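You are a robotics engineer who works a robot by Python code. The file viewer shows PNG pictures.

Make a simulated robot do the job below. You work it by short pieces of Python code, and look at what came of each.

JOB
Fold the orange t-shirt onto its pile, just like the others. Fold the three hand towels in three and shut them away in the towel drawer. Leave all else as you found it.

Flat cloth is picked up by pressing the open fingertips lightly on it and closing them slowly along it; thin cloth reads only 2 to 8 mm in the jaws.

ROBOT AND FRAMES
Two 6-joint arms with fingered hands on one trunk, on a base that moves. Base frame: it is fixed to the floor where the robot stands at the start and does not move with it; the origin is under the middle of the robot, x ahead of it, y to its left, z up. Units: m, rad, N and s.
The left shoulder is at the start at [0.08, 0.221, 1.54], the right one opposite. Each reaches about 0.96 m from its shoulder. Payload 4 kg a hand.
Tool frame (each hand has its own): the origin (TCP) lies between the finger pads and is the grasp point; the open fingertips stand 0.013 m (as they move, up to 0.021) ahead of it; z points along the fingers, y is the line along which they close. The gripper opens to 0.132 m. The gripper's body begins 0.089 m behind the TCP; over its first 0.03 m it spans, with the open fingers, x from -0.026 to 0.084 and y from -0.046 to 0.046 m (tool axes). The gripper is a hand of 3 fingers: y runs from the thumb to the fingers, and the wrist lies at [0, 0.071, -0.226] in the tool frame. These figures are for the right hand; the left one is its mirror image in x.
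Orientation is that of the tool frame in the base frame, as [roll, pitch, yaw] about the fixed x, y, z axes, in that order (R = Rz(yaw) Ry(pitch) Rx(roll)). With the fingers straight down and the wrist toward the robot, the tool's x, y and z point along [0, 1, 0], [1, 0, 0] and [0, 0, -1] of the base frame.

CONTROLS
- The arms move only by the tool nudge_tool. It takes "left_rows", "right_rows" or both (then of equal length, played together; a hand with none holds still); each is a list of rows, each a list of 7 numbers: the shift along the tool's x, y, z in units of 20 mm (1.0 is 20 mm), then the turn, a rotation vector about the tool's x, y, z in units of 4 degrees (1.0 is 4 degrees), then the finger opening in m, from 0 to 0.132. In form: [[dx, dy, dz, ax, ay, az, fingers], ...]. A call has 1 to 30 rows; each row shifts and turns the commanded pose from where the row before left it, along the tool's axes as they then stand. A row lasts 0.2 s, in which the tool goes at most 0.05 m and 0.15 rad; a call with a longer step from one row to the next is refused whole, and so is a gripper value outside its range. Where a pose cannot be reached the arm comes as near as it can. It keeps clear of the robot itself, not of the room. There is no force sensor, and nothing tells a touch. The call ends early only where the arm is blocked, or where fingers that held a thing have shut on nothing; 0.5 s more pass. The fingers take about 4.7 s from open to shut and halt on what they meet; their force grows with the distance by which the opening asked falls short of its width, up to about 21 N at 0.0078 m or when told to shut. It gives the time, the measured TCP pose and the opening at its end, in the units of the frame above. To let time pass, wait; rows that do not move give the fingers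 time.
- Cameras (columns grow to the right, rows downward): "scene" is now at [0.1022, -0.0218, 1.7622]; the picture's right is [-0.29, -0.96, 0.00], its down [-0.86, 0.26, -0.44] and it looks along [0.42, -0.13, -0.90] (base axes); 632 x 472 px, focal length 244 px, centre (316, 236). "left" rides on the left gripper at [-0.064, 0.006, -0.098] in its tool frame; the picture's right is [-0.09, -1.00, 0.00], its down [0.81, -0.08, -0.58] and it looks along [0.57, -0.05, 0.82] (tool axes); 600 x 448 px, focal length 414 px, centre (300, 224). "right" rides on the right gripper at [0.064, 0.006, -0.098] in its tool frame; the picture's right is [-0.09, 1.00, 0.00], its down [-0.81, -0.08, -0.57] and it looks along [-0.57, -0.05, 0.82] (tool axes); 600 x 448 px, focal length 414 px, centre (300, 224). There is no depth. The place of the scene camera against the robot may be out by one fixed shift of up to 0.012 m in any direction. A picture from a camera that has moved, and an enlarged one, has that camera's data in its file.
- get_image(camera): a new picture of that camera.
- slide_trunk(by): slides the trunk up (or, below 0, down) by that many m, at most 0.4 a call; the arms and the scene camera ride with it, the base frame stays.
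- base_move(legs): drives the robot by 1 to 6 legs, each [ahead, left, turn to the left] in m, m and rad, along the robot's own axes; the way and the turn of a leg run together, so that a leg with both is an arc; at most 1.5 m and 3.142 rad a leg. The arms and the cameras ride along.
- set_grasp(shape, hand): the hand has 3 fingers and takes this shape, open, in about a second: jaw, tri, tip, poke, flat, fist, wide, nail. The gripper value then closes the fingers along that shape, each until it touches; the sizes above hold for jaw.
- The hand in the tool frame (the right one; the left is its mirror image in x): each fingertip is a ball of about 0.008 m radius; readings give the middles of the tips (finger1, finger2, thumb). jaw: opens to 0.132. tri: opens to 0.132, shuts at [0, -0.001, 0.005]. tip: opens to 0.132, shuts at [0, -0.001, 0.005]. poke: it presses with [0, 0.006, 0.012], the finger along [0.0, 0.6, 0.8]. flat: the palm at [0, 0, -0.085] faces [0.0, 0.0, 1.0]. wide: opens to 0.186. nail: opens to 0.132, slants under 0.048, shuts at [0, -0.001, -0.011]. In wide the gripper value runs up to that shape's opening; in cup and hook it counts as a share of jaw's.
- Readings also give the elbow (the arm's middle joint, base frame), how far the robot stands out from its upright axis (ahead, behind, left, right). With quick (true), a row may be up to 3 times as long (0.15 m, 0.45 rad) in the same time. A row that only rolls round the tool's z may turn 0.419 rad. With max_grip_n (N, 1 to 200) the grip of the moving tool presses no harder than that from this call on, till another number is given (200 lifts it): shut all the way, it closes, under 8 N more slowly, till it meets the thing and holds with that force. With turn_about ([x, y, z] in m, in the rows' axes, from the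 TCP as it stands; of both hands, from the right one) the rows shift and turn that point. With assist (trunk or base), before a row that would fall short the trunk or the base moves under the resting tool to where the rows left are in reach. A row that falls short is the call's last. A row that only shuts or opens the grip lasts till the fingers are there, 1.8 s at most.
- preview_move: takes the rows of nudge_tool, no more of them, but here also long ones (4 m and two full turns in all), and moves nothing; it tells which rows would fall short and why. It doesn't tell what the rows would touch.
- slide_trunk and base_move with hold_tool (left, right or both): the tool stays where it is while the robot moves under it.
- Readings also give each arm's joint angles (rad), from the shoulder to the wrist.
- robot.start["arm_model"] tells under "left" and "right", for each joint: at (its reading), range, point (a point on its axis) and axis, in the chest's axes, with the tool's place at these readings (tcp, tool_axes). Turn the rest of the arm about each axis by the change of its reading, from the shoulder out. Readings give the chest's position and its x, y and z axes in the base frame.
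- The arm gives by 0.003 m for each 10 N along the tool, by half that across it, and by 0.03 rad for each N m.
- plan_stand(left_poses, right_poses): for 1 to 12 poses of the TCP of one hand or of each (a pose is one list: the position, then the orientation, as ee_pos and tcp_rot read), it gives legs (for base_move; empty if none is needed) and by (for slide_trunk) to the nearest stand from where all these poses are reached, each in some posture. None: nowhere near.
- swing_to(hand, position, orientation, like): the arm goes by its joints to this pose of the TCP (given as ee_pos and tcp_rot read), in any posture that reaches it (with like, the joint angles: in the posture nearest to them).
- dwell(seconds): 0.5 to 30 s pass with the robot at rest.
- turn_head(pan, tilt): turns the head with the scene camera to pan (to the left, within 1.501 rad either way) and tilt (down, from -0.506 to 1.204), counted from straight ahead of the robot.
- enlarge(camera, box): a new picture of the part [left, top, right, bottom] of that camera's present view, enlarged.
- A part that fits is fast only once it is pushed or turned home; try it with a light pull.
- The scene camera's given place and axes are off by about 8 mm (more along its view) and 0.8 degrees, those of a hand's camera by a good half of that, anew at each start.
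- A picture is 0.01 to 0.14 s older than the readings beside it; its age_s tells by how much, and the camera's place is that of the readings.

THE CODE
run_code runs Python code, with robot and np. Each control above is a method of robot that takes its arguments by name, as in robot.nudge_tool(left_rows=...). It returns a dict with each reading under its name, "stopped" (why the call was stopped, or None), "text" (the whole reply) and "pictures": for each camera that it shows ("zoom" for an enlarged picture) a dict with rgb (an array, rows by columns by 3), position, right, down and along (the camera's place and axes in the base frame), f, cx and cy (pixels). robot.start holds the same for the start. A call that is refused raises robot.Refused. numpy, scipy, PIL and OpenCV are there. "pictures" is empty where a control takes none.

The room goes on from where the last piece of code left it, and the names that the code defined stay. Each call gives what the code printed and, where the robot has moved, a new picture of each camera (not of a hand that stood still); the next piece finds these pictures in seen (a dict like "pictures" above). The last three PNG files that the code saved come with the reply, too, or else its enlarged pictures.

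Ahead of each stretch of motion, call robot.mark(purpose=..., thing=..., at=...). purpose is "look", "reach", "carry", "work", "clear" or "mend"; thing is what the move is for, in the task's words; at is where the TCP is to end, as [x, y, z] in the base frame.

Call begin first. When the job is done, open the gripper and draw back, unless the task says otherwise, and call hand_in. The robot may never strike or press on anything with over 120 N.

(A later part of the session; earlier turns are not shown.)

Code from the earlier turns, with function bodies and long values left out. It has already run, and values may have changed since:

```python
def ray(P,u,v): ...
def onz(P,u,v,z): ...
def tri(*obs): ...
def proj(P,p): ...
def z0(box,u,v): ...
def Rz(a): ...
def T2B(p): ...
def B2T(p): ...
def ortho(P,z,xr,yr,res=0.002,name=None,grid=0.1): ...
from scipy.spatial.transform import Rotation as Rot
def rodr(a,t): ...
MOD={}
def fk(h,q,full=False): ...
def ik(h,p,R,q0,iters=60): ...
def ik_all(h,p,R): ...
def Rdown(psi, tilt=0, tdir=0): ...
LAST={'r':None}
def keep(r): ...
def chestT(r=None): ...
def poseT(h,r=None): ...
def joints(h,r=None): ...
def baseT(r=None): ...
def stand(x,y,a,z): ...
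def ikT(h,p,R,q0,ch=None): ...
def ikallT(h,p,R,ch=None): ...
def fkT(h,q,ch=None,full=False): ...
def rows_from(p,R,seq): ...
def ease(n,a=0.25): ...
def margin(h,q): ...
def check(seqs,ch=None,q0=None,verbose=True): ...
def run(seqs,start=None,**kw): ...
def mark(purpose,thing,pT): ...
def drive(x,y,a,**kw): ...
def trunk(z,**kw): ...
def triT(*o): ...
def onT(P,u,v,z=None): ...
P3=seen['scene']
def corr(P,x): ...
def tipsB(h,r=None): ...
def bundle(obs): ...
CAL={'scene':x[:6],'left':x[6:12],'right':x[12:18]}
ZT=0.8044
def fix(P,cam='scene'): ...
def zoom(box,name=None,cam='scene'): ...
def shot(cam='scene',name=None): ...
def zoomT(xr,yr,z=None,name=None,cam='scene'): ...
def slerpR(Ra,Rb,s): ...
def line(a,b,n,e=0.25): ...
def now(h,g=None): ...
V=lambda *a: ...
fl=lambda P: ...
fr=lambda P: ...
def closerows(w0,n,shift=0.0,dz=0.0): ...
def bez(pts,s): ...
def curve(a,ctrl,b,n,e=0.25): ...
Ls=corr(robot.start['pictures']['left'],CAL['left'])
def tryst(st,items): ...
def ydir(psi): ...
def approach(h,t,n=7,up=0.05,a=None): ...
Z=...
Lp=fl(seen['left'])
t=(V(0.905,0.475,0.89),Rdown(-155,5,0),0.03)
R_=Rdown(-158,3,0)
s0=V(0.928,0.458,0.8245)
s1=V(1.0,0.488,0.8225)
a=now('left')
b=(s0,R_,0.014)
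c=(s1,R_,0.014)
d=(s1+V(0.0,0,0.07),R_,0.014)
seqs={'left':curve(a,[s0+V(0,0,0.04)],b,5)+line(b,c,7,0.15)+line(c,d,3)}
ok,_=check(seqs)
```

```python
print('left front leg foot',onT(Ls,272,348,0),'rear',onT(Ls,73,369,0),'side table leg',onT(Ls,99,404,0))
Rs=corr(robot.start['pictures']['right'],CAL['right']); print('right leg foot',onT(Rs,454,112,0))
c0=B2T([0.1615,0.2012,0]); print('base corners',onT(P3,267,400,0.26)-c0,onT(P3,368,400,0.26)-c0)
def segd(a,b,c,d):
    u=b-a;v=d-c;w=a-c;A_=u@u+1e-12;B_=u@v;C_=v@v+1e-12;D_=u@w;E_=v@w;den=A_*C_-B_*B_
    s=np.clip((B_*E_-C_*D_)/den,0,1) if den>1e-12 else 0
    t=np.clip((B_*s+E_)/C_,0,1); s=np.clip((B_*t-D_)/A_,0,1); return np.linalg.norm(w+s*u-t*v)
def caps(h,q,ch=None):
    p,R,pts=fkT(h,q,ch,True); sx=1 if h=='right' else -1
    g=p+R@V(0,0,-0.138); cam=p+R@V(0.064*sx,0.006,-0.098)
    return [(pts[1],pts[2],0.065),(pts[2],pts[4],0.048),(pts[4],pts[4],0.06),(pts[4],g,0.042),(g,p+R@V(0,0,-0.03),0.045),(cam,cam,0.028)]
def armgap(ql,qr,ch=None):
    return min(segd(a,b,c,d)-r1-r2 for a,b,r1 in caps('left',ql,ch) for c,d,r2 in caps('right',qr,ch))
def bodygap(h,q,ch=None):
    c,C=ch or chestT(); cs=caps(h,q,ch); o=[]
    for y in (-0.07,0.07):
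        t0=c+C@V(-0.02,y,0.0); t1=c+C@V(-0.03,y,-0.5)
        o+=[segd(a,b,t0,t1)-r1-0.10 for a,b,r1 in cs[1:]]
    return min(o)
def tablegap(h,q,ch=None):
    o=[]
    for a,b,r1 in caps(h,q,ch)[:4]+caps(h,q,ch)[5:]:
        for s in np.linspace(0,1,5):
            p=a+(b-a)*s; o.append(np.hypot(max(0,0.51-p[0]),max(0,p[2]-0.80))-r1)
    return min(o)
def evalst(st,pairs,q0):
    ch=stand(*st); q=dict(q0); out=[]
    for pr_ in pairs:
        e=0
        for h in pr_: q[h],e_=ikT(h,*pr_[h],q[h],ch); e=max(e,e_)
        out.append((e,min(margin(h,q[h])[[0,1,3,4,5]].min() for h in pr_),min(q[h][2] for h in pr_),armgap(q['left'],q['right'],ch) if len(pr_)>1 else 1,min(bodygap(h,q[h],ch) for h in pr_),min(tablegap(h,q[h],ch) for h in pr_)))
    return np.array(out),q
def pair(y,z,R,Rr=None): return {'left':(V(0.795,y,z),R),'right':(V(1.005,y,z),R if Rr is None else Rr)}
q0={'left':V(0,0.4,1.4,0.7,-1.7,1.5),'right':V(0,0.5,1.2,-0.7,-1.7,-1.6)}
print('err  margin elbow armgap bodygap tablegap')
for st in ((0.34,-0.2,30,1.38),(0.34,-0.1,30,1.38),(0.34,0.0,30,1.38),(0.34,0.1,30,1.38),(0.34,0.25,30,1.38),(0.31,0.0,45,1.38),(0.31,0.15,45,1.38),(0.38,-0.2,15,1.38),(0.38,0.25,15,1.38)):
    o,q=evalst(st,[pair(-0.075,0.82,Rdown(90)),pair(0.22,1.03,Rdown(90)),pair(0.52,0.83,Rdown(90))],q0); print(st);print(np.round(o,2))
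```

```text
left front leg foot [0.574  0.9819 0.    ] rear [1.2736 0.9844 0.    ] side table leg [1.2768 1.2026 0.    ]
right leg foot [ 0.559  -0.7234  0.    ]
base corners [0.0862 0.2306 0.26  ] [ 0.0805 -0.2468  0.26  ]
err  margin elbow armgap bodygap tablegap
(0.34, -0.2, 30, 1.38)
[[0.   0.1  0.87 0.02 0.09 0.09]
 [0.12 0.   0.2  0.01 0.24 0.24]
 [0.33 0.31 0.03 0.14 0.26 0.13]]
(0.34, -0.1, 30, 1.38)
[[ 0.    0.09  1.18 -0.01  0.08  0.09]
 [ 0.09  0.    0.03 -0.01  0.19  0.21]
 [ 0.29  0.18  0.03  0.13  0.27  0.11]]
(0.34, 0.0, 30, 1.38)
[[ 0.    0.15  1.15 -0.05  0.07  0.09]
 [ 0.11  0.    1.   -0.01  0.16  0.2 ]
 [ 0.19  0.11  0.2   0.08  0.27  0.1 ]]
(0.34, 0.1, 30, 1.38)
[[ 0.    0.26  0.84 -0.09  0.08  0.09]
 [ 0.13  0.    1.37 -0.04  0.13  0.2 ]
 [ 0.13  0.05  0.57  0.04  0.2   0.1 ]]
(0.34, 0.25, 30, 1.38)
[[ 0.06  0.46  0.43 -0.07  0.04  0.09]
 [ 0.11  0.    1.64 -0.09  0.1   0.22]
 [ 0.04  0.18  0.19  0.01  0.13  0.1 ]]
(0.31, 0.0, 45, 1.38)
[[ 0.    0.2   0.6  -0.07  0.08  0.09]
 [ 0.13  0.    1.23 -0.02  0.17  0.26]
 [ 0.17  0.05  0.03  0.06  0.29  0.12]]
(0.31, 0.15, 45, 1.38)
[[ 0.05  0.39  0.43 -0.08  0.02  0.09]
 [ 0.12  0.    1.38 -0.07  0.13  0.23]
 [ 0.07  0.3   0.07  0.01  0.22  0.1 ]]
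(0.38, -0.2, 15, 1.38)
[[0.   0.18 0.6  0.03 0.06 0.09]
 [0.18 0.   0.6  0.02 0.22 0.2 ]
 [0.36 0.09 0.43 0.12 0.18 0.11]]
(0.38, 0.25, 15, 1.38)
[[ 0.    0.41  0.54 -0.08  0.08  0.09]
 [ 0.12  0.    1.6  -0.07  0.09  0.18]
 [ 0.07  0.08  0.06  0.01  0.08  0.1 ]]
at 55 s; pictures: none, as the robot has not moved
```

```python
import itertools,time
def bx(a): 
    a=abs(np.radians(a)); return min(0.40,0.475-max(0.06*np.cos(a)+0.17*np.sin(a),0.075))
t0=time.time(); res=[]
q0={'left':V(0,0.4,1.4,0.7,-1.6,1.9),'right':V(0,0.5,1.2,0.7,-1.6,1.9)}
for hd,dy,z,pl_,pr_ in itertools.product((0,15,30),(-0.2,-0.1,0,0.1),(1.32,1.40),(90,120),(-60,-90,-120)):
    st=(bx(hd),dy,hd,z)
    o,q=evalst(st,[pair(0,0.82,Rdown(pl_),Rdown(pr_))],q0); o=o[0]
    sc=min(o[1]/0.2,o[2]/0.5,o[3]/0.06,o[4]/0.04,o[5]/0.04) if o[0]<0.002 else -1
    res.append((sc,st,pl_,pr_,o,q))
res.sort(key=lambda x:-x[0])
for x in res[:30]: print(round(x[0],2),np.round(x[1],2),x[2],x[3],np.round(x[4],2),np.round(x[5]['left'],1),np.round(x[5]['right'],1))
print(time.time()-t0)
```

```text
1.48 [ 0.34 -0.2  30.    1.32] 120 -60 [0.   0.33 1.07 0.09 0.09 0.09] [-0.5  0.2  1.7  0.6 -1.6  2.1] [ 0.   0.6  1.1  0.7 -1.7  1.6]
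1.48 [ 0.34 -0.2  30.    1.4 ] 120 -90 [0.   0.63 1.02 0.09 0.08 0.09] [-0.5  0.2  1.5  0.6 -1.4  2. ] [ 0.   0.5  1.   0.6 -1.2  2. ]
1.48 [ 0.34 -0.2  30.    1.4 ] 120 -60 [0.   0.53 0.77 0.09 0.08 0.09] [-0.5  0.2  1.5  0.6 -1.4  2. ] [ 0.   0.7  0.8  0.7 -1.5  1.5]
1.47 [ 0.34 -0.2  30.    1.32] 120 -90 [0.   0.45 1.26 0.09 0.09 0.09] [-0.5  0.2  1.7  0.6 -1.6  2.1] [ 0.   0.5  1.3  0.6 -1.4  2.1]
1.47 [ 0.34 -0.1  30.    1.4 ] 120 -60 [0.   0.34 1.05 0.09 0.07 0.09] [-0.7  0.2  1.5  0.6 -1.3  2.2] [ 0.2  0.5  1.1  0.7 -1.7  1.4]
1.37 [ 0.34 -0.2  30.    1.4 ] 120 -120 [0.   0.44 1.16 0.08 0.08 0.09] [-0.5  0.2  1.5  0.6 -1.4  2. ] [-0.   0.4  1.2  0.4 -1.   2.6]
1.34 [ 0.37 -0.2  15.    1.32] 120 -60 [0.   0.39 0.86 0.09 0.05 0.09] [-0.2 -0.   2.   0.6 -1.6  2.2] [-0.3  0.7  0.9  0.7 -1.6  1.6]
1.34 [ 0.37 -0.2  15.    1.32] 120 -90 [0.   0.39 1.1  0.09 0.05 0.09] [-0.2 -0.   2.   0.6 -1.6  2.2] [-0.3  0.6  1.1  0.6 -1.3  2.1]
1.29 [ 0.37 -0.2  15.    1.32] 120 -120 [0.   0.32 1.23 0.08 0.05 0.09] [-0.2 -0.   2.   0.6 -1.6  2.2] [-0.4  0.5  1.2  0.3 -1.1  2.7]
1.28 [ 0.34 -0.1  30.    1.4 ] 120 -90 [0.   0.62 1.24 0.08 0.07 0.09] [-0.7  0.2  1.5  0.6 -1.3  2.2] [ 0.2  0.4  1.2  0.7 -1.4  1.9]
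1.22 [ 0.34 -0.1  30.    1.4 ] 90 -90 [0.   0.46 1.24 0.07 0.09 0.09] [-0.6  0.3  1.3  0.7 -1.5  1.7] [ 0.2  0.4  1.2  0.7 -1.4  1.9]
1.22 [ 0.37 -0.2  15.    1.4 ] 90 -90 [0.   0.26 0.81 0.07 0.07 0.09] [-0.2  0.1  1.7  0.7 -1.8  1.6] [-0.3  0.6  0.8  0.6 -1.1  2. ]
1.22 [ 0.34 -0.1  30.    1.4 ] 90 -60 [0.   0.34 1.05 0.07 0.09 0.09] [-0.6  0.3  1.3  0.7 -1.5  1.7] [ 0.2  0.5  1.1  0.7 -1.7  1.4]
1.22 [ 0.34 -0.2  30.    1.4 ] 90 -90 [0.   0.33 1.02 0.07 0.11 0.09] [-0.4  0.3  1.3  0.7 -1.7  1.6] [ 0.   0.5  1.   0.6 -1.2  2. ]
1.22 [ 0.37 -0.1  15.    1.4 ] 90 -90 [0.   0.42 1.12 0.07 0.06 0.09] [-0.4  0.1  1.7  0.7 -1.6  1.8] [-0.2  0.5  1.1  0.7 -1.3  1.9]
1.22 [ 0.34 -0.2  30.    1.4 ] 90 -120 [0.   0.33 1.16 0.07 0.11 0.09] [-0.4  0.3  1.3  0.7 -1.7  1.6] [-0.   0.4  1.2  0.4 -1.   2.6]
1.22 [ 0.37 -0.2  15.    1.4 ] 90 -120 [0.   0.26 0.98 0.07 0.07 0.09] [-0.2  0.1  1.7  0.7 -1.8  1.6] [-0.4  0.5  1.   0.3 -0.9  2.6]
1.22 [ 0.37 -0.1  15.    1.4 ] 90 -60 [0.   0.42 0.9  0.07 0.06 0.09] [-0.4  0.1  1.7  0.7 -1.6  1.8] [-0.1  0.6  0.9  0.7 -1.6  1.4]
1.22 [ 0.34 -0.2  30.    1.4 ] 90 -60 [0.   0.33 0.77 0.07 0.11 0.09] [-0.4  0.3  1.3  0.7 -1.7  1.6] [ 0.   0.7  0.8  0.7 -1.5  1.5]
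1.18 [ 0.37 -0.1  15.    1.32] 90 -90 [0.   0.24 1.35 0.07 0.06 0.09] [-0.4  0.1  1.9  0.7 -1.8  1.9] [-0.2  0.5  1.3  0.6 -1.5  2. ]
1.18 [ 0.37 -0.1  15.    1.32] 120 -90 [0.   0.51 1.35 0.07 0.05 0.09] [-0.5  0.   2.   0.5 -1.5  2.4] [-0.2  0.5  1.3  0.6 -1.5  2. ]
1.17 [ 0.37 -0.1  15.    1.32] 90 -60 [0.   0.23 1.17 0.07 0.06 0.09] [-0.4  0.1  1.9  0.7 -1.8  1.9] [-0.1  0.6  1.2  0.7 -1.8  1.6]
1.17 [ 0.37 -0.1  15.    1.32] 120 -60 [0.   0.23 1.17 0.08 0.05 0.09] [-0.5  0.   2.   0.5 -1.5  2.4] [-0.1  0.6  1.2  0.7 -1.8  1.6]
1.17 [ 0.37 -0.1  15.    1.4 ] 90 -120 [0.   0.42 1.26 0.07 0.06 0.09] [-0.4  0.1  1.7  0.7 -1.6  1.8] [-0.2  0.4  1.3  0.4 -1.1  2.5]
1.16 [ 0.37  0.   15.    1.4 ] 90 -60 [0.   0.26 1.1  0.07 0.05 0.09] [-0.7  0.1  1.6  0.6 -1.4  2. ] [ 0.   0.5  1.1  0.7 -1.8  1.4]
1.15 [ 0.37 -0.2  15.    1.4 ] 120 -90 [0.   0.58 0.81 0.09 0.05 0.09] [-0.2 -0.   1.8  0.6 -1.4  2. ] [-0.3  0.6  0.8  0.6 -1.1  2. ]
1.15 [ 0.37 -0.2  15.    1.4 ] 120 -120 [0.   0.41 0.98 0.09 0.05 0.09] [-0.2 -0.   1.8  0.6 -1.4  2. ] [-0.4  0.5  1.   0.3 -0.9  2.6]
1.15 [ 0.34 -0.2  30.    1.32] 120 -120 [0.   0.36 1.38 0.07 0.09 0.09] [-0.5  0.2  1.7  0.6 -1.6  2.1] [-0.   0.4  1.4  0.3 -1.2  2.6]
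1.06 [ 0.37 -0.1  15.    1.4 ] 120 -60 [0.   0.42 0.9  0.09 0.04 0.09] [-0.5 -0.   1.8  0.5 -1.3  2.3] [-0.1  0.6  0.9  0.7 -1.6  1.4]
1.06 [ 0.37 -0.1  15.    1.4 ] 120 -90 [0.   0.7  1.12 0.09 0.04 0.09] [-0.5 -0.   1.8  0.5 -1.3  2.3] [-0.2  0.5  1.1  0.7 -1.3  1.9]
0.9352445602416992
at 55 s; pictures: none, as the robot has not moved
```

```python
def pairc(cx,cy,z,phi,tl,tr,pl_,pr_,half=0.105):
    d=V(np.cos(np.radians(phi)),np.sin(np.radians(phi)),0)*half
    return {'left':(V(cx,cy,z)-d,Rdown(pl_,tl,90+phi)),'right':(V(cx,cy,z)+d,Rdown(pr_,tr,90+phi))}
def interp_keys(keys,n=6):
    out=[]
    for a,b in zip(keys[:-1],keys[1:]):
        for s in np.linspace(0,1,n,endpoint=False): out.append(np.array(a)+(np.array(b)-np.array(a))*s)
    out.append(np.array(keys[-1])); return out
res=[]
for st in ((0.33,0.42,30,1.40),(0.33,0.5,25,1.40),(0.33,0.55,25,1.45),(0.36,0.6,15,1.45)):
  for prf,trt,trf in itertools.product((-120,-140,-160,-180),(40,60,80),(20,40)):
    keys=[(0.9,0.53,0.83,0,0,0,100,-80),(0.9,0.55,1.05,-35,35,trt*0.6,65,-80+(prf+80)*0.4),(0.95,0.7,1.24,-70,60,trt,25,-80+(prf+80)*0.8),(1.14,0.795,1.22,-90,65,trt,5,prf),(0.98,0.795,1.06,-90,55,(trt+trf)/2,5,prf),(0.82,0.795,0.89,-90,45,trf,5,prf)]
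    o,q=evalst(st,[pairc(*k) for k in interp_keys(keys,4)],q0)
    sc=min(o[:,1].min()/0.2,o[:,2].min()/0.5,o[:,3].min()/0.06,o[:,4].min()/0.04,o[:,5].min()/0.04) if o[:,0].max()<0.002 else -o[:,0].max()
    res.append((sc,st,prf,trt,trf,np.r_[o[:,0].max(),o[:,1:].min(0)],q))
res.sort(key=lambda x:-x[0])
for x in res[:20]: print(round(x[0],2),x[1:5],np.round(x[5],2),np.round(x[6]['left'],1),np.round(x[6]['right'],1))
```

```text
-0.09 ((0.33, 0.55, 25, 1.45), -120, 40, 20) [0.09 0.   0.97 0.06 0.03 0.1 ] [-0.1  0.1  1.6  0.1 -1.7 -0.2] [-0.4 -0.2  1.9 -0.1 -0.8  2.9]
-0.09 ((0.33, 0.55, 25, 1.45), -120, 60, 20) [0.09 0.   0.97 0.06 0.03 0.1 ] [-0.1  0.1  1.6  0.1 -1.7 -0.2] [-0.4 -0.2  1.9 -0.1 -0.8  2.9]
-0.09 ((0.33, 0.55, 25, 1.45), -120, 80, 20) [0.09 0.   0.97 0.06 0.03 0.1 ] [-0.1  0.1  1.6  0.1 -1.7 -0.2] [-0.4 -0.2  1.9 -0.1 -0.8  2.9]
-0.09 ((0.33, 0.55, 25, 1.45), -160, 80, 20) [0.09 0.   0.97 0.06 0.02 0.1 ] [-0.1  0.1  1.6  0.1 -1.7 -0.2] [-0.6 -0.1  1.8  2.4  1.   0.8]
-0.09 ((0.33, 0.55, 25, 1.45), -160, 80, 40) [0.09 0.   0.97 0.06 0.02 0.1 ] [-0.1  0.1  1.6  0.1 -1.7 -0.2] [-0.7 -0.2  1.7  1.8  0.9  1.3]
-0.09 ((0.33, 0.55, 25, 1.45), -180, 80, 20) [0.09 0.   0.97 0.06 0.01 0.1 ] [-0.1  0.1  1.6  0.1 -1.7 -0.2] [-0.6 -0.1  1.8  2.2  1.2  1.2]
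-0.09 ((0.33, 0.55, 25, 1.45), -180, 80, 40) [0.09 0.   0.97 0.06 0.01 0.1 ] [-0.1  0.1  1.6  0.1 -1.7 -0.2] [-0.8 -0.1  1.6  1.7  1.2  1.6]
-0.09 ((0.33, 0.55, 25, 1.45), -120, 60, 40) [0.09 0.   0.97 0.06 0.03 0.1 ] [-0.1  0.1  1.6  0.1 -1.7 -0.2] [-0.6 -0.2  1.8 -0.7 -0.5  3. ]
-0.09 ((0.33, 0.55, 25, 1.45), -120, 80, 40) [0.09 0.   0.97 0.06 0.03 0.1 ] [-0.1  0.1  1.6  0.1 -1.7 -0.2] [-0.6 -0.2  1.8 -0.7 -0.5  3. ]
-0.09 ((0.33, 0.55, 25, 1.45), -120, 40, 40) [0.09 0.   0.97 0.06 0.03 0.1 ] [-0.1  0.1  1.6  0.1 -1.7 -0.2] [-0.6 -0.2  1.8 -0.7 -0.5  3. ]
-0.14 ((0.36, 0.6, 15, 1.45), -120, 40, 20) [0.14 0.   1.07 0.05 0.03 0.1 ] [-0.  -0.1  1.9  0.1 -1.7 -0.1] [-0.5 -0.2  1.9 -0.  -0.8  2.8]
-0.14 ((0.36, 0.6, 15, 1.45), -120, 40, 40) [0.14 0.   1.07 0.05 0.03 0.1 ] [-0.  -0.1  1.9  0.1 -1.7 -0.1] [-0.7 -0.3  1.9 -0.7 -0.5  3. ]
-0.14 ((0.36, 0.6, 15, 1.45), -120, 60, 20) [0.14 0.   1.07 0.05 0.03 0.1 ] [-0.  -0.1  1.9  0.1 -1.7 -0.1] [-0.5 -0.2  1.9 -0.  -0.8  2.8]
-0.14 ((0.36, 0.6, 15, 1.45), -120, 60, 40) [0.14 0.   1.07 0.05 0.03 0.1 ] [-0.  -0.1  1.9  0.1 -1.7 -0.1] [-0.7 -0.3  1.9 -0.7 -0.5  3. ]
-0.14 ((0.36, 0.6, 15, 1.45), -120, 80, 20) [0.14 0.   1.07 0.06 0.03 0.1 ] [-0.  -0.1  1.9  0.1 -1.7 -0.1] [-0.5 -0.2  1.9 -0.  -0.8  2.8]
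-0.14 ((0.36, 0.6, 15, 1.45), -120, 80, 40) [0.14 0.   1.07 0.06 0.03 0.1 ] [-0.  -0.1  1.9  0.1 -1.7 -0.1] [-0.7 -0.3  1.9 -0.7 -0.5  3. ]
-0.14 ((0.36, 0.6, 15, 1.45), -140, 40, 20) [0.14 0.   1.07 0.05 0.03 0.1 ] [-0.  -0.1  1.9  0.1 -1.7 -0.1] [-0.6 -0.2  1.9 -0.4 -0.8  3. ]
-0.14 ((0.36, 0.6, 15, 1.45), -140, 60, 20) [0.14 0.   1.07 0.05 0.03 0.1 ] [-0.  -0.1  1.9  0.1 -1.7 -0.1] [-0.6 -0.2  1.9 -0.4 -0.8  3. ]
-0.14 ((0.36, 0.6, 15, 1.45), -140, 80, 20) [0.14 0.   1.07 0.06 0.02 0.1 ] [-0.  -0.1  1.9  0.1 -1.7 -0.1] [-0.6 -0.2  1.9 -0.4 -0.8  3. ]
-0.14 ((0.36, 0.6, 15, 1.45), -160, 80, 20) [0.14 0.   1.07 0.06 0.02 0.1 ] [-0.  -0.1  1.9  0.1 -1.7 -0.1] [-0.7 -0.2  1.9  2.4  0.9  0.8]
at 55 s; pictures: none, as the robot has not moved
```

```python
def topt(h,seq,W,q0=None,ch=None,Qinit=None,ws=0.6,wa=1.5,mg=0.15,iters=60):
    # seq: [(p,R,g)], W: per pose rotation weights in the wanted tool frame; returns seq with feasible orientations
    c,C=ch or chestT(); q0=joints(h) if q0 is None else q0; n=len(seq); rg=MOD[h]['rg']
    W=np.broadcast_to(np.array(W,float).reshape(n,-1) if np.ndim(W)>0 and len(W)==n else np.array(W,float),(n,3))
    Pd=[C.T@(s[0]-c) for s in seq]; Rd=[C.T@s[1] for s in seq]
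    Q=np.tile(q0,(n,1)) if Qinit is None else np.array(Qinit,float)
    if Qinit is None:
        q=q0
        for i in range(n):
            q2,e=ik(h,Pd[i],Rd[i],q,20); q=q+np.clip(q2-q,-0.3,0.3); Q[i]=q
    D=np.eye(n+1)[1:]-np.eye(n+1)[:-1]; D2=D[1:]-D[:-1]
    S=ws**2*D.T@D+wa**2*D2.T@D2
    mgv=np.array([mg,mg,mg,mg,mg,mg]); lo=rg[:,0]+mgv; hi=rg[:,1]-mgv; lo[2]=0.3
    def build(Q):
        H=np.kron(S[1:,1:],np.eye(6)); Qf=np.vstack([q0,Q]); g=(S@Qf)[1:].ravel(); cost=np.sum(Qf*(S@Qf))
        for i in range(n):
            p,R,pts,axs=fk(h,Q[i],True); Jp=np.array([np.cross(a,p-x) for a,x in zip(axs,pts)]).T*150; ep=(p-Pd[i])*150
            er=Rot.from_matrix(Rd[i].T@R).as_rotvec()*W[i]; Jr=(Rd[i].T@np.array(axs).T)*W[i][:,None]
            v=np.minimum(0,Q[i]-lo)+np.maximum(0,Q[i]-hi); k=slice(6*i,6*i+6)
            H[k,k]+=Jp.T@Jp+Jr.T@Jr+np.diag(100.0*(v!=0)); g[k]+=Jp.T@ep+Jr.T@er+100*v; cost+=ep@ep+er@er+100*v@v
        return H,g,cost
    lam=0.1;H,g,cost=build(Q)
    for it in range(iters):
        d=-np.linalg.solve(H+lam*np.eye(6*n),g).reshape(n,6); d*=min(1,0.3/max(1e-9,np.abs(d).max())); H2,g2,c2=build(Q+d)
        if c2<cost: 
            done=cost-c2<1e-5; Q=Q+d;H,g,cost=H2,g2,c2;lam=max(lam/3,1e-3)
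            if done: break
        else: lam*=5
    out=[];dev=[];pe=0
    for i in range(n):
        p,R=fk(h,Q[i]); pe=max(pe,np.linalg.norm(p-Pd[i])); out.append((seq[i][0],C@R,seq[i][2])); dev.append(np.degrees(Rot.from_matrix(Rd[i].T@R).as_rotvec()))
    return out,Q,np.array(dev),pe
def gaps(Q,ch=None):
    o={}
    if len(Q)==2: o['arm']=min(armgap(a,b,ch) for a,b in zip(Q['left'],Q['right']))
    elif ch is None:
        h=next(iter(Q)); o['arm']=min(armgap(q,joints('right')) if h=='left' else armgap(joints('left'),q) for q in Q[h])
    o['body']=min(bodygap(h,q,ch) for h in Q for q in Q[h]); o['table']=min(tablegap(h,q,ch) for h in Q for q in Q[h])
    return {k:round(float(v),3) for k,v in o.items()}
for st in ((0.33,0.42,30,1.45),(0.33,0.52,25,1.45)):
  for prf,trf in ((-130,30),(-150,30),(-170,40)):
    ch=stand(*st)
    keys=[(0.9,0.53,0.83,0,0,0,100,-80),(0.9,0.55,1.05,-35,35,35,65,-80+(prf+80)*0.4),(0.95,0.7,1.24,-70,60,60,25,-80+(prf+80)*0.8),(1.14,0.795,1.22,-90,65,60,5,prf),(0.98,0.795,1.06,-90,55,45,5,prf),(0.82,0.795,0.89,-90,45,trf,5,prf)]
    ps=[pairc(*k) for k in interp_keys(keys,6)]; Q={}
    print(st,prf,trf)
    for h in ('left','right'):
        qs=ikT(h,*ps[0][h],q0[h],ch)[0]
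        o,Q[h],dev,pe=topt(h,[(*p[h],0) for p in ps],V(0.3,0.6,0.6),qs,ch)
        print(' ',h,'pe %.4f'%pe,'maxdev',np.abs(dev).max(0).round(0),'end',dev[-1].round(0),Q[h][[0,12,18,24,30]][:,3:].round(1).tolist())
    print(' ',gaps(Q,ch))
```

```text
(0.33, 0.42, 30, 1.45) -130 30
  left pe 0.0010 maxdev [17. 10.  5.] end [ 5.  0. -1.] [[0.6, -1.4, 1.7], [-0.1, -1.8, 0.3], [0.1, -1.2, -0.2], [0.1, -1.8, -0.4], [0.1, -1.7, -0.4]]
  right pe 0.0003 maxdev [12.  9. 15.] end [ 12.  -9. -15.] [[0.7, -1.3, 1.6], [0.4, -0.8, 2.3], [-0.1, -0.5, 2.6], [-0.3, -0.6, 2.8], [-0.1, -0.5, 2.9]]
  {'arm': 0.07, 'body': 0.037, 'table': 0.103}
(0.33, 0.42, 30, 1.45) -150 30
  left pe 0.0010 maxdev [17. 10.  5.] end [ 5.  0. -1.] [[0.6, -1.4, 1.7], [-0.1, -1.8, 0.3], [0.1, -1.2, -0.2], [0.1, -1.8, -0.4], [0.1, -1.7, -0.4]]
  right pe 0.0002 maxdev [22. 19. 24.] end [ 21. -19. -24.] [[0.7, -1.3, 1.7], [0.2, -0.7, 2.7], [-0.2, -0.3, 2.9], [-0.1, -0.2, 2.9], [0.1, -0.1, 2.9]]
  {'arm': 0.072, 'body': 0.033, 'table': 0.103}
(0.33, 0.42, 30, 1.45) -170 40
  left pe 0.0010 maxdev [17. 10.  5.] end [ 5.  0. -1.] [[0.6, -1.4, 1.7], [-0.1, -1.8, 0.3], [0.1, -1.2, -0.2], [0.1, -1.8, -0.4], [0.1, -1.7, -0.4]]
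  right pe 0.0002 maxdev [37. 16. 16.] end [ 23. -10.  -8.] [[0.7, -1.3, 1.7], [0.2, -0.4, 2.8], [0.1, 0.1, 2.7], [0.6, 0.7, 2.2], [1.1, 1.0, 2.0]]
  {'arm': 0.072, 'body': 0.033, 'table': 0.076}
(0.33, 0.52, 25, 1.45) -130 30
  left pe 0.0007 maxdev [18. 11.  6.] end [ 5.  0. -1.] [[0.6, -1.3, 1.9], [-0.2, -1.9, 0.4], [0.1, -1.4, -0.1], [0.1, -1.8, -0.2], [0.1, -1.8, -0.3]]
  right pe 0.0002 maxdev [10.  6. 10.] end [  7.  -6. -10.] [[0.7, -1.4, 1.5], [0.6, -0.9, 2.2], [0.1, -0.6, 2.4], [-0.2, -0.6, 2.7], [-0.1, -0.5, 2.9]]
  {'arm': 0.061, 'body': 0.033, 'table': 0.103}
(0.33, 0.52, 25, 1.45) -150 30
  left pe 0.0007 maxdev [18. 11.  6.] end [ 5.  0. -1.] [[0.6, -1.3, 1.9], [-0.2, -1.9, 0.4], [0.1, -1.4, -0.1], [0.1, -1.8, -0.2], [0.1, -1.8, -0.3]]
  right pe 0.0002 maxdev [18. 16. 18.] end [ 17. -16. -18.] [[0.7, -1.4, 1.5], [0.4, -0.8, 2.5], [-0.1, -0.4, 2.8], [-0.1, -0.3, 2.9], [0.1, -0.1, 2.9]]
  {'arm': 0.06, 'body': 0.029, 'table': 0.103}
(0.33, 0.52, 25, 1.45) -170 40
  left pe 0.0007 maxdev [18. 11.  6.] end [ 5.  0. -1.] [[0.6, -1.3, 1.9], [-0.2, -1.9, 0.4], [0.1, -1.4, -0.1], [0.1, -1.8, -0.2], [0.1, -1.8, -0.3]]
  right pe 0.0003 maxdev [35. 13. 12.] end [ 22. -10.  -7.] [[0.7, -1.4, 1.6], [0.4, -0.6, 2.7], [0.2, 0.1, 2.7], [0.6, 0.6, 2.2], [1.1, 0.9, 2.0]]
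  {'arm': 0.058, 'body': 0.034, 'table': 0.08}
at 55 s; pictures: none, as the robot has not moved
```

```python
def jpath(h,q1,n,g1,ch=None,lift=0.0):
    q0_=joints(h); p0,R0=poseT(h); pf,Rf=fkT(h,q0_); g0=LAST['r'][h+'_gripper_width']; seq=[]
    for s in ease(n,0.12):
        p,R=fkT(h,q0_+(q1-q0_)*s); seq.append((p+(p0-pf)*(1-s)+V(0,0,lift*np.sin(np.pi*s)),slerpR(R0@Rf.T,np.eye(3),s)@R,g0+(g1-g0)*s))
    return seq
def stepmax(seqs):
    o=[]
    for h in seqs:
        v=np.array(rows_from(*poseT(h),seqs[h])); o.append((np.linalg.norm(v[:,:3],axis=1).max()*0.02,np.linalg.norm(v[:,3:6],axis=1).max()*np.radians(4)))
    return np.max(o,0)
mark('reach','orange t-shirt',V(0.795,-0.085,0.93))
trunk(1.40)
stH=(0.33,-0.12,28,1.40); ch=stand(*stH)
gl={'left':(V(0.797,-0.085,0.94),Rdown(100)),'right':(V(1.005,-0.085,0.94),Rdown(-90))}
QG={h:ikT(h,*gl[h],q0[h],ch) for h in gl}; print(QG)
seqs={h:jpath(h,QG[h][0],24,0.03) for h in gl}
ok,Q=check(seqs); print(gaps(Q),stepmax(seqs))
for h in seqs: print(np.array([s[0] for s in seqs[h]])[::4])
```

```text
chest [0.3247, 0.3308, 1.3968]
{'left': (array([-0.7496,  0.3771,  1.5969,  0.6239, -1.6231,  2.1546]), np.float64(7.641477289590085e-08)), 'right': (array([ 0.2527,  0.4033,  1.5556,  0.6846, -1.7236,  1.9988]), np.float64(9.055284758900833e-06))}
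left n 24 ikerr 0.0000 maxstep 0.23 margins [1.12 1.4  0.59 2.24 0.38 0.23] min|j6| 1.51
right n 24 ikerr 0.0000 maxstep 0.22 margins [1.61 1.32 0.45 2.18 0.28 0.13] min|j6| 1.53
{'arm': 0.029, 'body': 0.086, 'table': 0.169} [0.0478 0.2402]
[[1.0036 0.4715 0.998 ]
 [1.0329 0.3057 1.0124]
 [1.052  0.176  1.0495]
 [1.051  0.1001 1.0513]
 [0.9983 0.0515 1.0021]
 [0.871  0.0143 0.9463]]
[[ 0.9036 -0.0605  1.0096]
 [ 0.956  -0.0013  1.0216]
 [ 1.0249 -0.0065  1.0553]
 [ 1.0668 -0.0733  1.0538]
 [ 1.0517 -0.1385  1.0027]
 [ 0.9889 -0.1445  0.9462]]
at 57 s; pictures: scene, right, left
```

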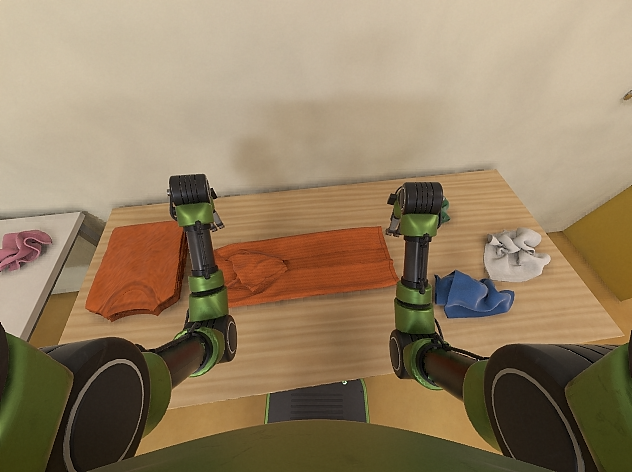

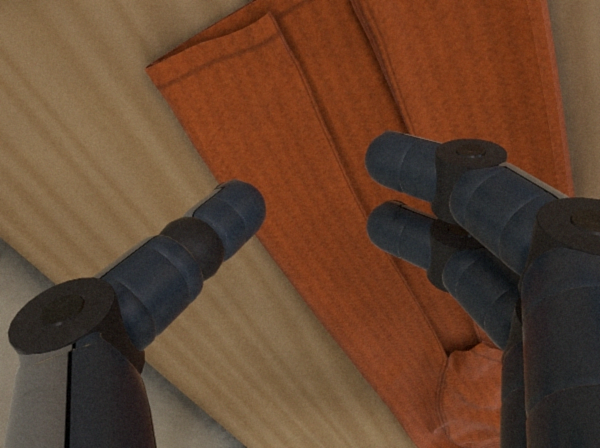

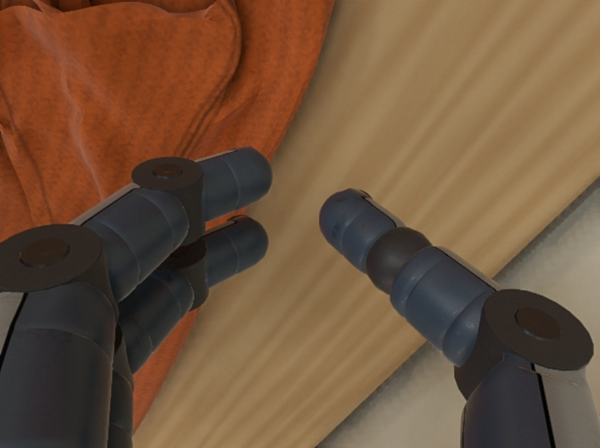

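```python
def jpath(h,q1,n,g1,lift=0.0,pw=None):
    q0_=joints(h); p0,R0=poseT(h); pf,Rf=fkT(h,q0_); g0=LAST['r'][h+'_gripper_width']; seq=[]
    pw=np.ones(6) if pw is None else np.array(pw)
    for s in ease(n,0.1):
        p,R=fkT(h,q0_+(q1-q0_)*s**pw); seq.append((p+(p0-pf)*(1-s)+V(0,0,lift*np.sin(np.pi*s)),slerpR(R0@Rf.T,np.eye(3),s)@R,g0+(g1-g0)*s))
    return seq
seqs={'left':jpath('left',QG['left'][0],40,0.03,pw=[2.2,1,1,1,1,1]),'right':jpath('right',QG['right'][0],40,0.03,pw=[2,1,1,1,1,1])}
ok,Q=check(seqs); g=gaps(Q); sm=stepmax(seqs); print(g,sm)
if ok and g['arm']>0.05 and sm[1]<0.15 and sm[0]<0.05:
    r=run(seqs)
    if not r['stopped']:
        r=drive(*stH[:3]); print(poseT('left')[0],poseT('right')[0])
```

```text
left n 40 ikerr 0.0000 maxstep 0.13 margins [1.12 1.4  0.59 2.24 0.38 0.19] min|j6| 1.51
right n 40 ikerr 0.0000 maxstep 0.13 margins [1.61 1.32 0.45 2.18 0.28 0.09] min|j6| 1.53
{'arm': 0.029, 'body': 0.086, 'table': 0.169} [0.039  0.1462]
at 57 s; pictures: none, as the robot has not moved
```

```python
print(np.round([armgap(a,b) for a,b in zip(Q['left'],Q['right'])],2))
cl=caps('left',Q['left'][-1]);cr=caps('right',Q['right'][-1])
print(np.round([[segd(a,b,c,d)-r1-r2 for c,d,r2 in cr] for a,b,r1 in cl],2))
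for st in ((0.33,-0.12,28,1.40),(0.33,-0.16,28,1.40),(0.33,-0.2,28,1.40)):
    print(st,evalst(st,[pair(-0.085,0.94,Rdown(100),Rdown(-90)),pair(-0.085,0.815,Rdown(100),Rdown(-90)),pair(0.0,0.98,Rdown(100),Rdown(-90))],q0)[0].round(2).tolist())
```

```text
[0.31 0.31 0.31 0.31 0.31 0.31 0.31 0.31 0.31 0.29 0.28 0.26 0.26 0.25 0.24 0.24 0.23 0.23 0.21 0.2  0.19 0.18 0.17 0.16 0.15 0.15 0.14 0.14 0.13
 0.13 0.12 0.1  0.09 0.08 0.07 0.06 0.06 0.05 0.03 0.03]
[[0.24 0.26 0.47 0.45 0.45 0.53]
 [0.14 0.1  0.15 0.16 0.15 0.24]
 [0.13 0.09 0.14 0.14 0.14 0.23]
 [0.08 0.03 0.13 0.12 0.12 0.2 ]
 [0.08 0.03 0.13 0.12 0.12 0.2 ]
 [0.15 0.07 0.12 0.08 0.07 0.16]]
(0.33, -0.12, 28, 1.4) [[0.0, 0.28, 1.56, 0.03, 0.08, 0.2], [0.0, 0.55, 1.25, 0.06, 0.08, 0.09], [0.0, 0.19, 1.51, 0.05, 0.11, 0.2]]
(0.33, -0.16, 28, 1.4) [[0.0, 0.33, 1.51, 0.04, 0.09, 0.2], [0.0, 0.61, 1.19, 0.07, 0.08, 0.09], [0.0, 0.14, 1.44, 0.07, 0.12, 0.2]]
(0.33, -0.2, 28, 1.4) [[0.0, 0.28, 1.45, 0.06, 0.1, 0.2], [0.0, 0.55, 1.13, 0.08, 0.09, 0.09], [0.0, 0.1, 1.35, 0.08, 0.13, 0.2]]
at 57 s; pictures: none, as the robot has not moved
```

```python
stH=(0.33,-0.19,28,1.40); ch=stand(*stH)
QG={h:ikT(h,*gl[h],q0[h],ch) for h in gl}
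seqs={'left':jpath('left',QG['left'][0],40,0.03,pw=[1.8,1,1,1,1,1]),'right':jpath('right',QG['right'][0],40,0.03)}
ok,Q=check(seqs); g=gaps(Q); sm=stepmax(seqs); print(g,sm)
if ok and g['arm']>0.045 and sm[1]<0.15 and sm[0]<0.05:
    r=run(seqs)
    if not r['stopped']:
        r=drive(*stH[:3]); print(poseT('left')[0],poseT('right')[0])
```

```text
left n 40 ikerr 0.0000 maxstep 0.13 margins [1.26 1.4  0.58 2.19 0.29 0.19] min|j6| 1.51
right n 40 ikerr 0.0000 maxstep 0.14 margins [1.74 1.32 0.45 2.22 0.38 0.09] min|j6| 1.53
{'arm': 0.054, 'body': 0.096, 'table': 0.169} [0.03   0.1437]
left at [0.8264 0.0564 0.9379] err mm [-0.3  0.1  2.2] rot 0.005 w 0.0282 t 67.5
right at [ 0.9953 -0.066   0.9359] err mm [0.3 0.1 0.6] rot 0.005 w 0.0302 t 67.5
base [ 0.3198 -0.1851 27.9394] [0.72, 0.29, 0.32, 0.34]
[ 0.7867 -0.081   0.9379] [ 0.995  -0.0825  0.9357]
at 70 s; pictures: scene, right, left
```

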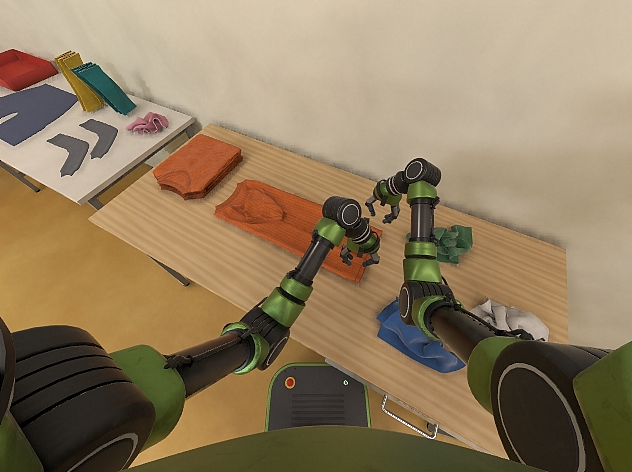

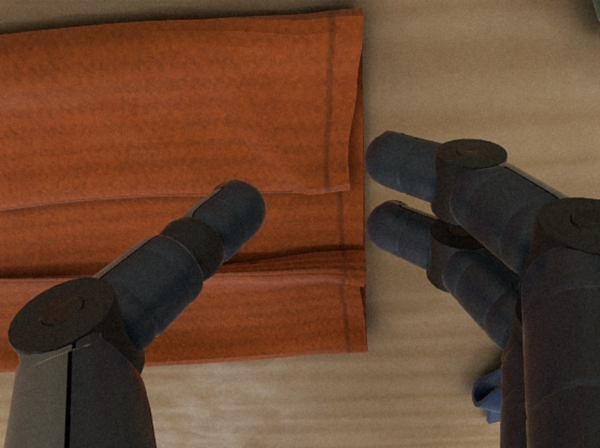

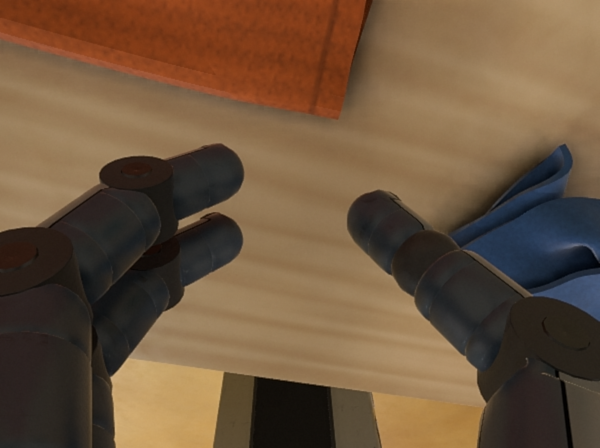

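```python
Lp=fl(seen['left']);Rp=fr(seen['right'])
cn_=onT(Lp,339,119,0.808); cf_=onT(Rp,362,9,0.810); print(cn_,cf_,onT(Rp,367,351,0.808),triT((Lp,339,119),(Rp,367,351)))
Z8=zoomT((0.7,1.1),(0.2,0.65),name='a.png'); _=ortho(Z8,0.808,(0.7,1.1),(0.15,0.65),0.0008,'b.png',grid=0.05)
pl=V(cn_[0]+0.022,cn_[1]+0.024,0.8145); pr=V(cf_[0]-0.022,cf_[1]+0.024,0.8145)
tg={'left':(pl,Rdown(95),0.03),'right':(pr,Rdown(-90),0.03)}
seqs={h:approach(h,tg[h],6) for h in tg}
ok,Q=check(seqs); print(gaps(Q))
if ok:
    mark('reach','orange t-shirt',pl); r=run(seqs)
    for h in tg: print(r[h+'_fingertips'])
```

```text
[ 0.7758 -0.1117  0.808 ] [ 1.0268 -0.1119  0.81  ] [ 0.7634 -0.1122  0.808 ] (array([ 0.7801, -0.1099,  0.8206]), array([0.0008, 0.0008]))
left n 8 ikerr 0.0000 maxstep 0.07 margins [1.25 1.48 0.94 2.18 0.31 0.96] min|j6| 1.48
right n 8 ikerr 0.0000 maxstep 0.07 margins [1.73 1.6  1.09 2.19 0.4  0.95] min|j6| 1.36
{'arm': 0.055, 'body': 0.094, 'table': 0.085}
left at [ 0.7976 -0.0892  0.8174] err mm [-0.3 -1.6  2.9] rot 0.004 w 0.0288 t 72.4
right at [ 1.0052 -0.0893  0.8173] err mm [ 0.4 -1.4  2.8] rot 0.002 w 0.0308 t 72.4
[[-0.0116, 0.0231, 0.0059], [0.0122, 0.0232, 0.0049], [0.0, -0.0239, 0.0036]]
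[[0.0123, 0.0233, 0.0049], [-0.0123, 0.0232, 0.0048], [-0.0003, -0.0241, 0.0047]]
at 72 s; pictures: scene, right, left, a.png, b.png
```

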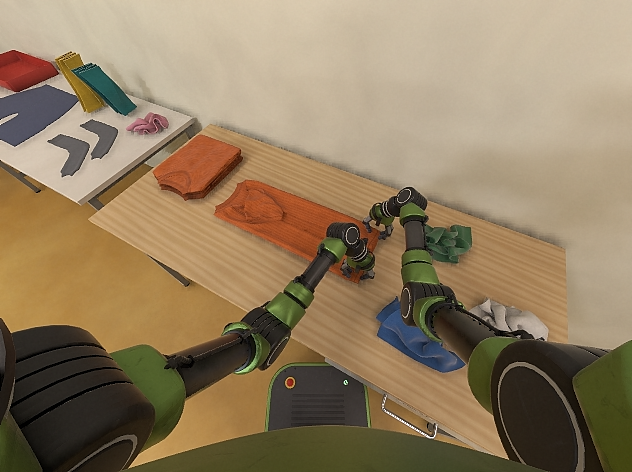

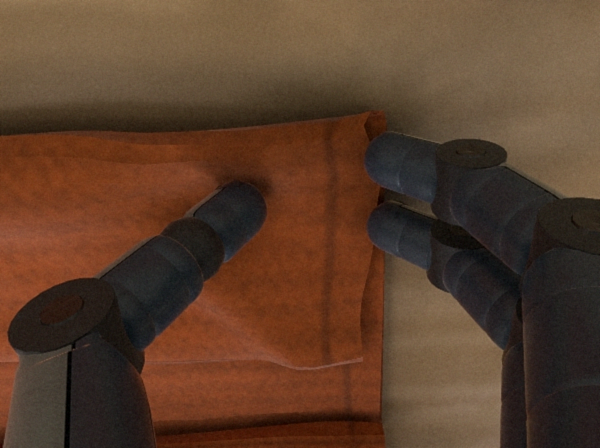

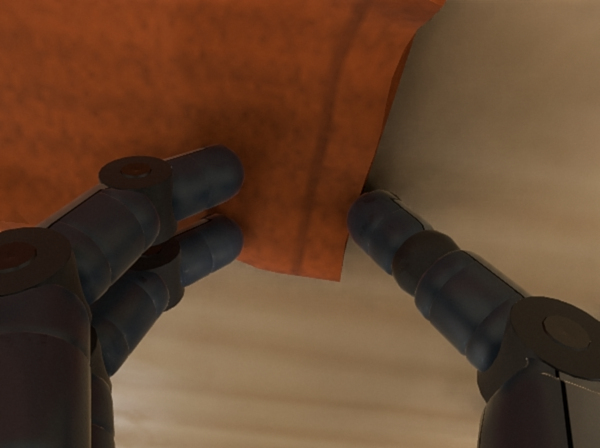

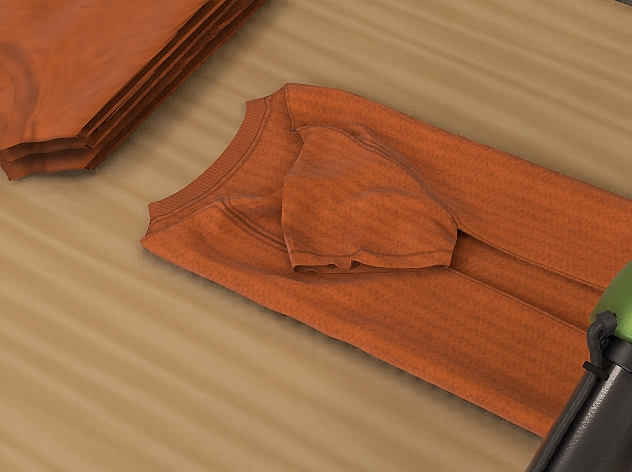

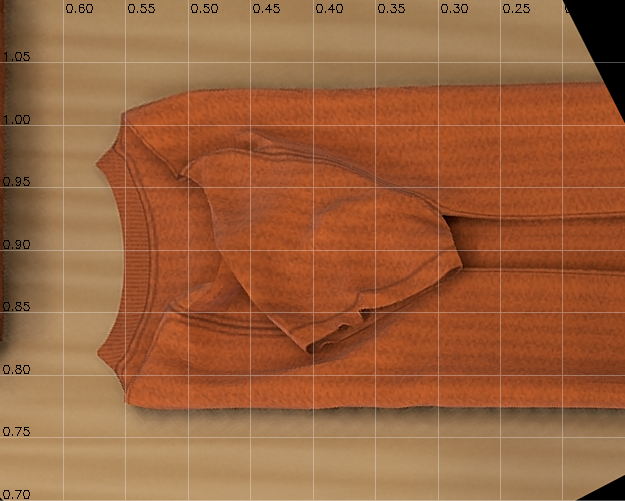

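```python
mark('work','orange t-shirt',pl)
r=keep(robot.nudge_tool(left_rows=closerows(0.03,8,0.010),right_rows=closerows(0.03,8,-0.010)))
for h in ('left','right'): print(poseT(h)[0],r[h+'_gripper_width'],r[h+'_fingertips'])
```

```text
[ 0.7971 -0.0805  0.8158] 0.0114 [[-0.0122, 0.0093, 0.003], [0.0122, 0.008, 0.0033], [0.0001, -0.0079, -0.0001]]
[ 1.0052 -0.0808  0.8148] 0.0118 [[0.012, 0.0074, 0.0025], [-0.0123, 0.0082, 0.0031], [-0.0002, -0.007, -0.0009]]
at 75 s; pictures: scene, right, left
```

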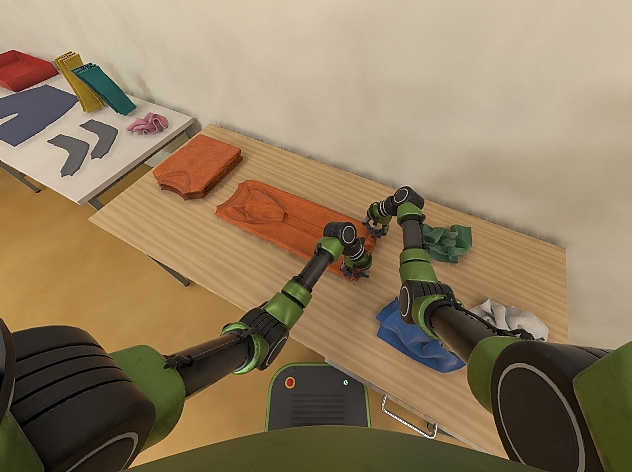

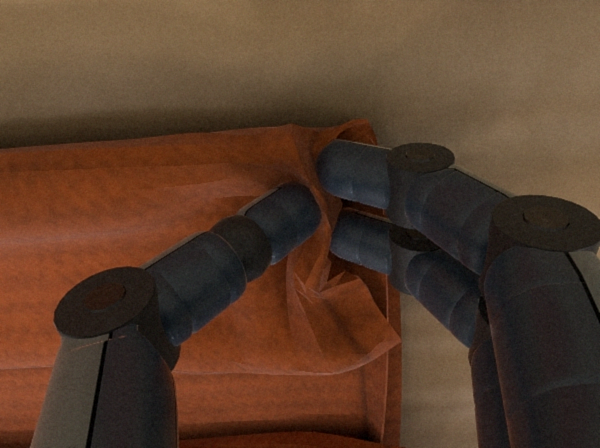

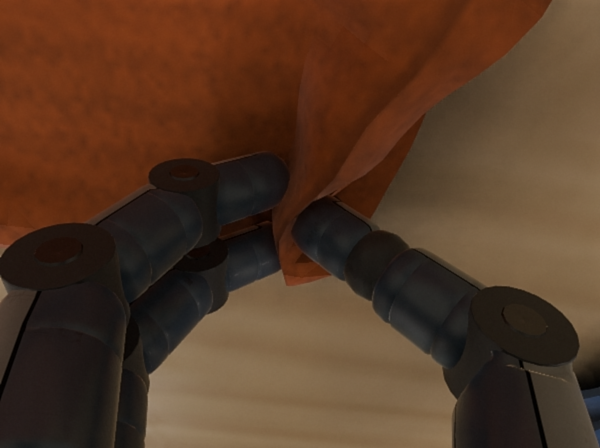

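```python
def plan(seqs,W=(0.5,1,1),**kw):
    out={};Q={}
    for h in seqs:
        out[h],Q[h],dev,pe=topt(h,seqs[h],W[h] if isinstance(W,dict) else W,**kw); print(h,'pe %.4f'%pe,'maxdev',np.abs(dev).max(0).round(0),'enddev',dev[-1].round(1))
    ok,Q=check(out); g=gaps(Q); sm=stepmax(out); print(g,'step',sm)
    ok=ok and sm[0]<0.05 and sm[1]<0.15 and g.get('arm',1)>0.015 and g['body']>0.005 and g['table']>0.01
    return ok,out
seqs={}
for h,x_ in (('left',0.795),('right',1.007)):
    a=now(h,0); seqs[h]=curve(a,[V(x_,-0.05,0.93)],(V(x_,0.02,0.975),a[1],0),8)
ok,seqs=plan(seqs,(1,1,2))
if ok:
    mark('work','orange t-shirt',seqs['left'][-1][0]); r=run(seqs)
    Z=zoomT((0.7,1.1),(-0.15,0.35),z=0.88,name='a.png')
```

```text
left pe 0.0001 maxdev [2. 7. 2.] enddev [ 2.4 -6.9 -2. ]
right pe 0.0001 maxdev [1. 1. 0.] enddev [0.4 0.4 0.1]
left n 8 ikerr 0.0000 maxstep 0.07 margins [1.27 1.48 0.79 2.09 0.15 1.11] min|j6| 1.52
right n 8 ikerr 0.0000 maxstep 0.05 margins [1.75 1.53 1.11 2.21 0.47 0.81] min|j6| 1.36
{'arm': 0.072, 'body': 0.096, 'table': 0.097} step [0.0293 0.0458]
left at [0.7947 0.0207 0.9736] err mm [-0.3  0.7 -1.4] rot 0.001 w 0.0106 t 76.8
right at [1.0066 0.0206 0.9751] err mm [-0.4  0.6  0.1] rot 0.007 w 0.0116 t 76.8
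at 77 s; pictures: scene, right, left, a.png
```

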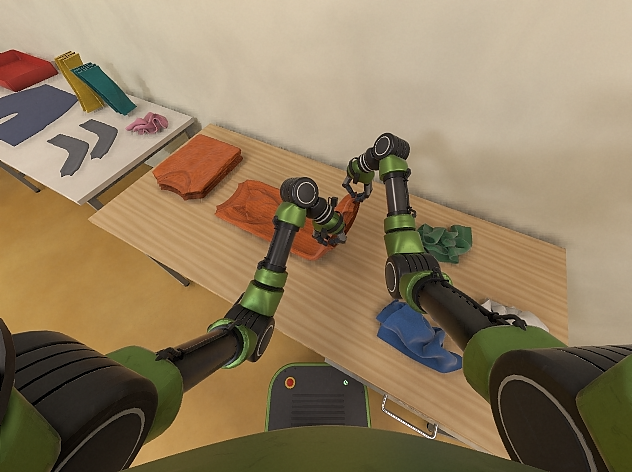

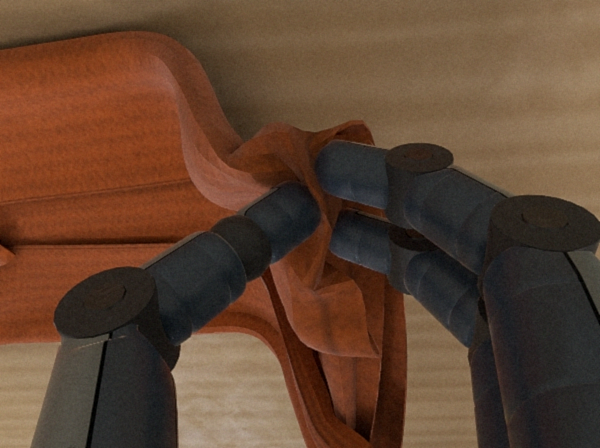

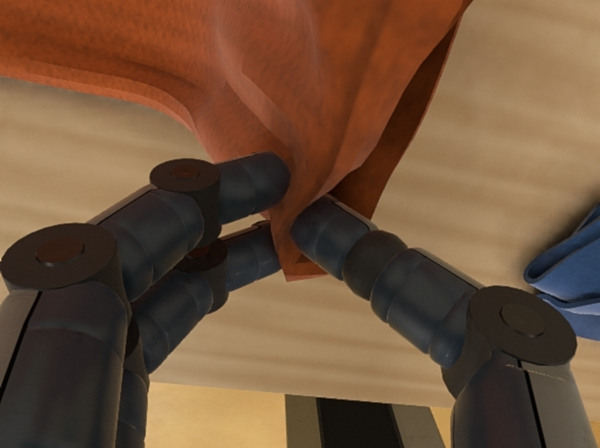

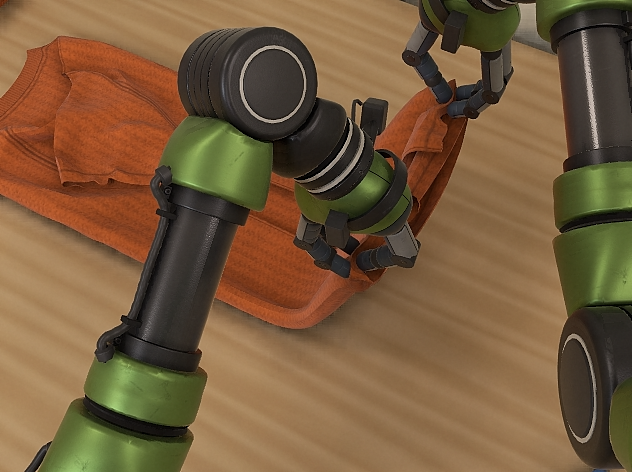

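```python
mark('work','orange t-shirt',V(0.795,0.36,0.975))
b=baseT(); r=drive(b[0],b[1]+0.34,b[2]); print(poseT('left')[0],poseT('right')[0])
Z=zoomT((0.7,1.1),(0.1,0.65),z=0.85,name='a.png')
pr_={h:poseT(h) for h in ('left','right')}
for y_ in (0.26,0.28,0.30):
    st=(0.335,y_,28,1.40)
    print(st,evalst(st,[pr_,pair(0.51,0.85,Rdown(95),Rdown(-90)),pair(0.535,0.815,Rdown(95),Rdown(-90))],{h:joints(h) for h in pr_})[0].round(2).tolist())
```

```text
base [ 0.3286  0.1627 28.1113] [0.78, 0.29, 0.31, 0.3]
[0.7994 0.3663 0.9734] [1.0116 0.3668 0.9748]
(0.335, 0.26, 28, 1.4) [[0.0, 0.28, 1.53, 0.06, 0.09, 0.2], [0.0, 0.25, 0.89, 0.07, 0.12, 0.12], [0.0, 0.3, 0.57, 0.07, 0.13, 0.09]]
(0.335, 0.28, 28, 1.4) [[0.0, 0.29, 1.56, 0.05, 0.09, 0.2], [0.0, 0.27, 0.97, 0.07, 0.11, 0.12], [0.0, 0.32, 0.7, 0.07, 0.12, 0.09]]
(0.335, 0.3, 28, 1.4) [[0.0, 0.26, 1.58, 0.05, 0.08, 0.2], [0.0, 0.29, 1.03, 0.07, 0.11, 0.12], [0.0, 0.34, 0.8, 0.07, 0.11, 0.09]]
at 80 s; pictures: scene, right, left, a.png
```

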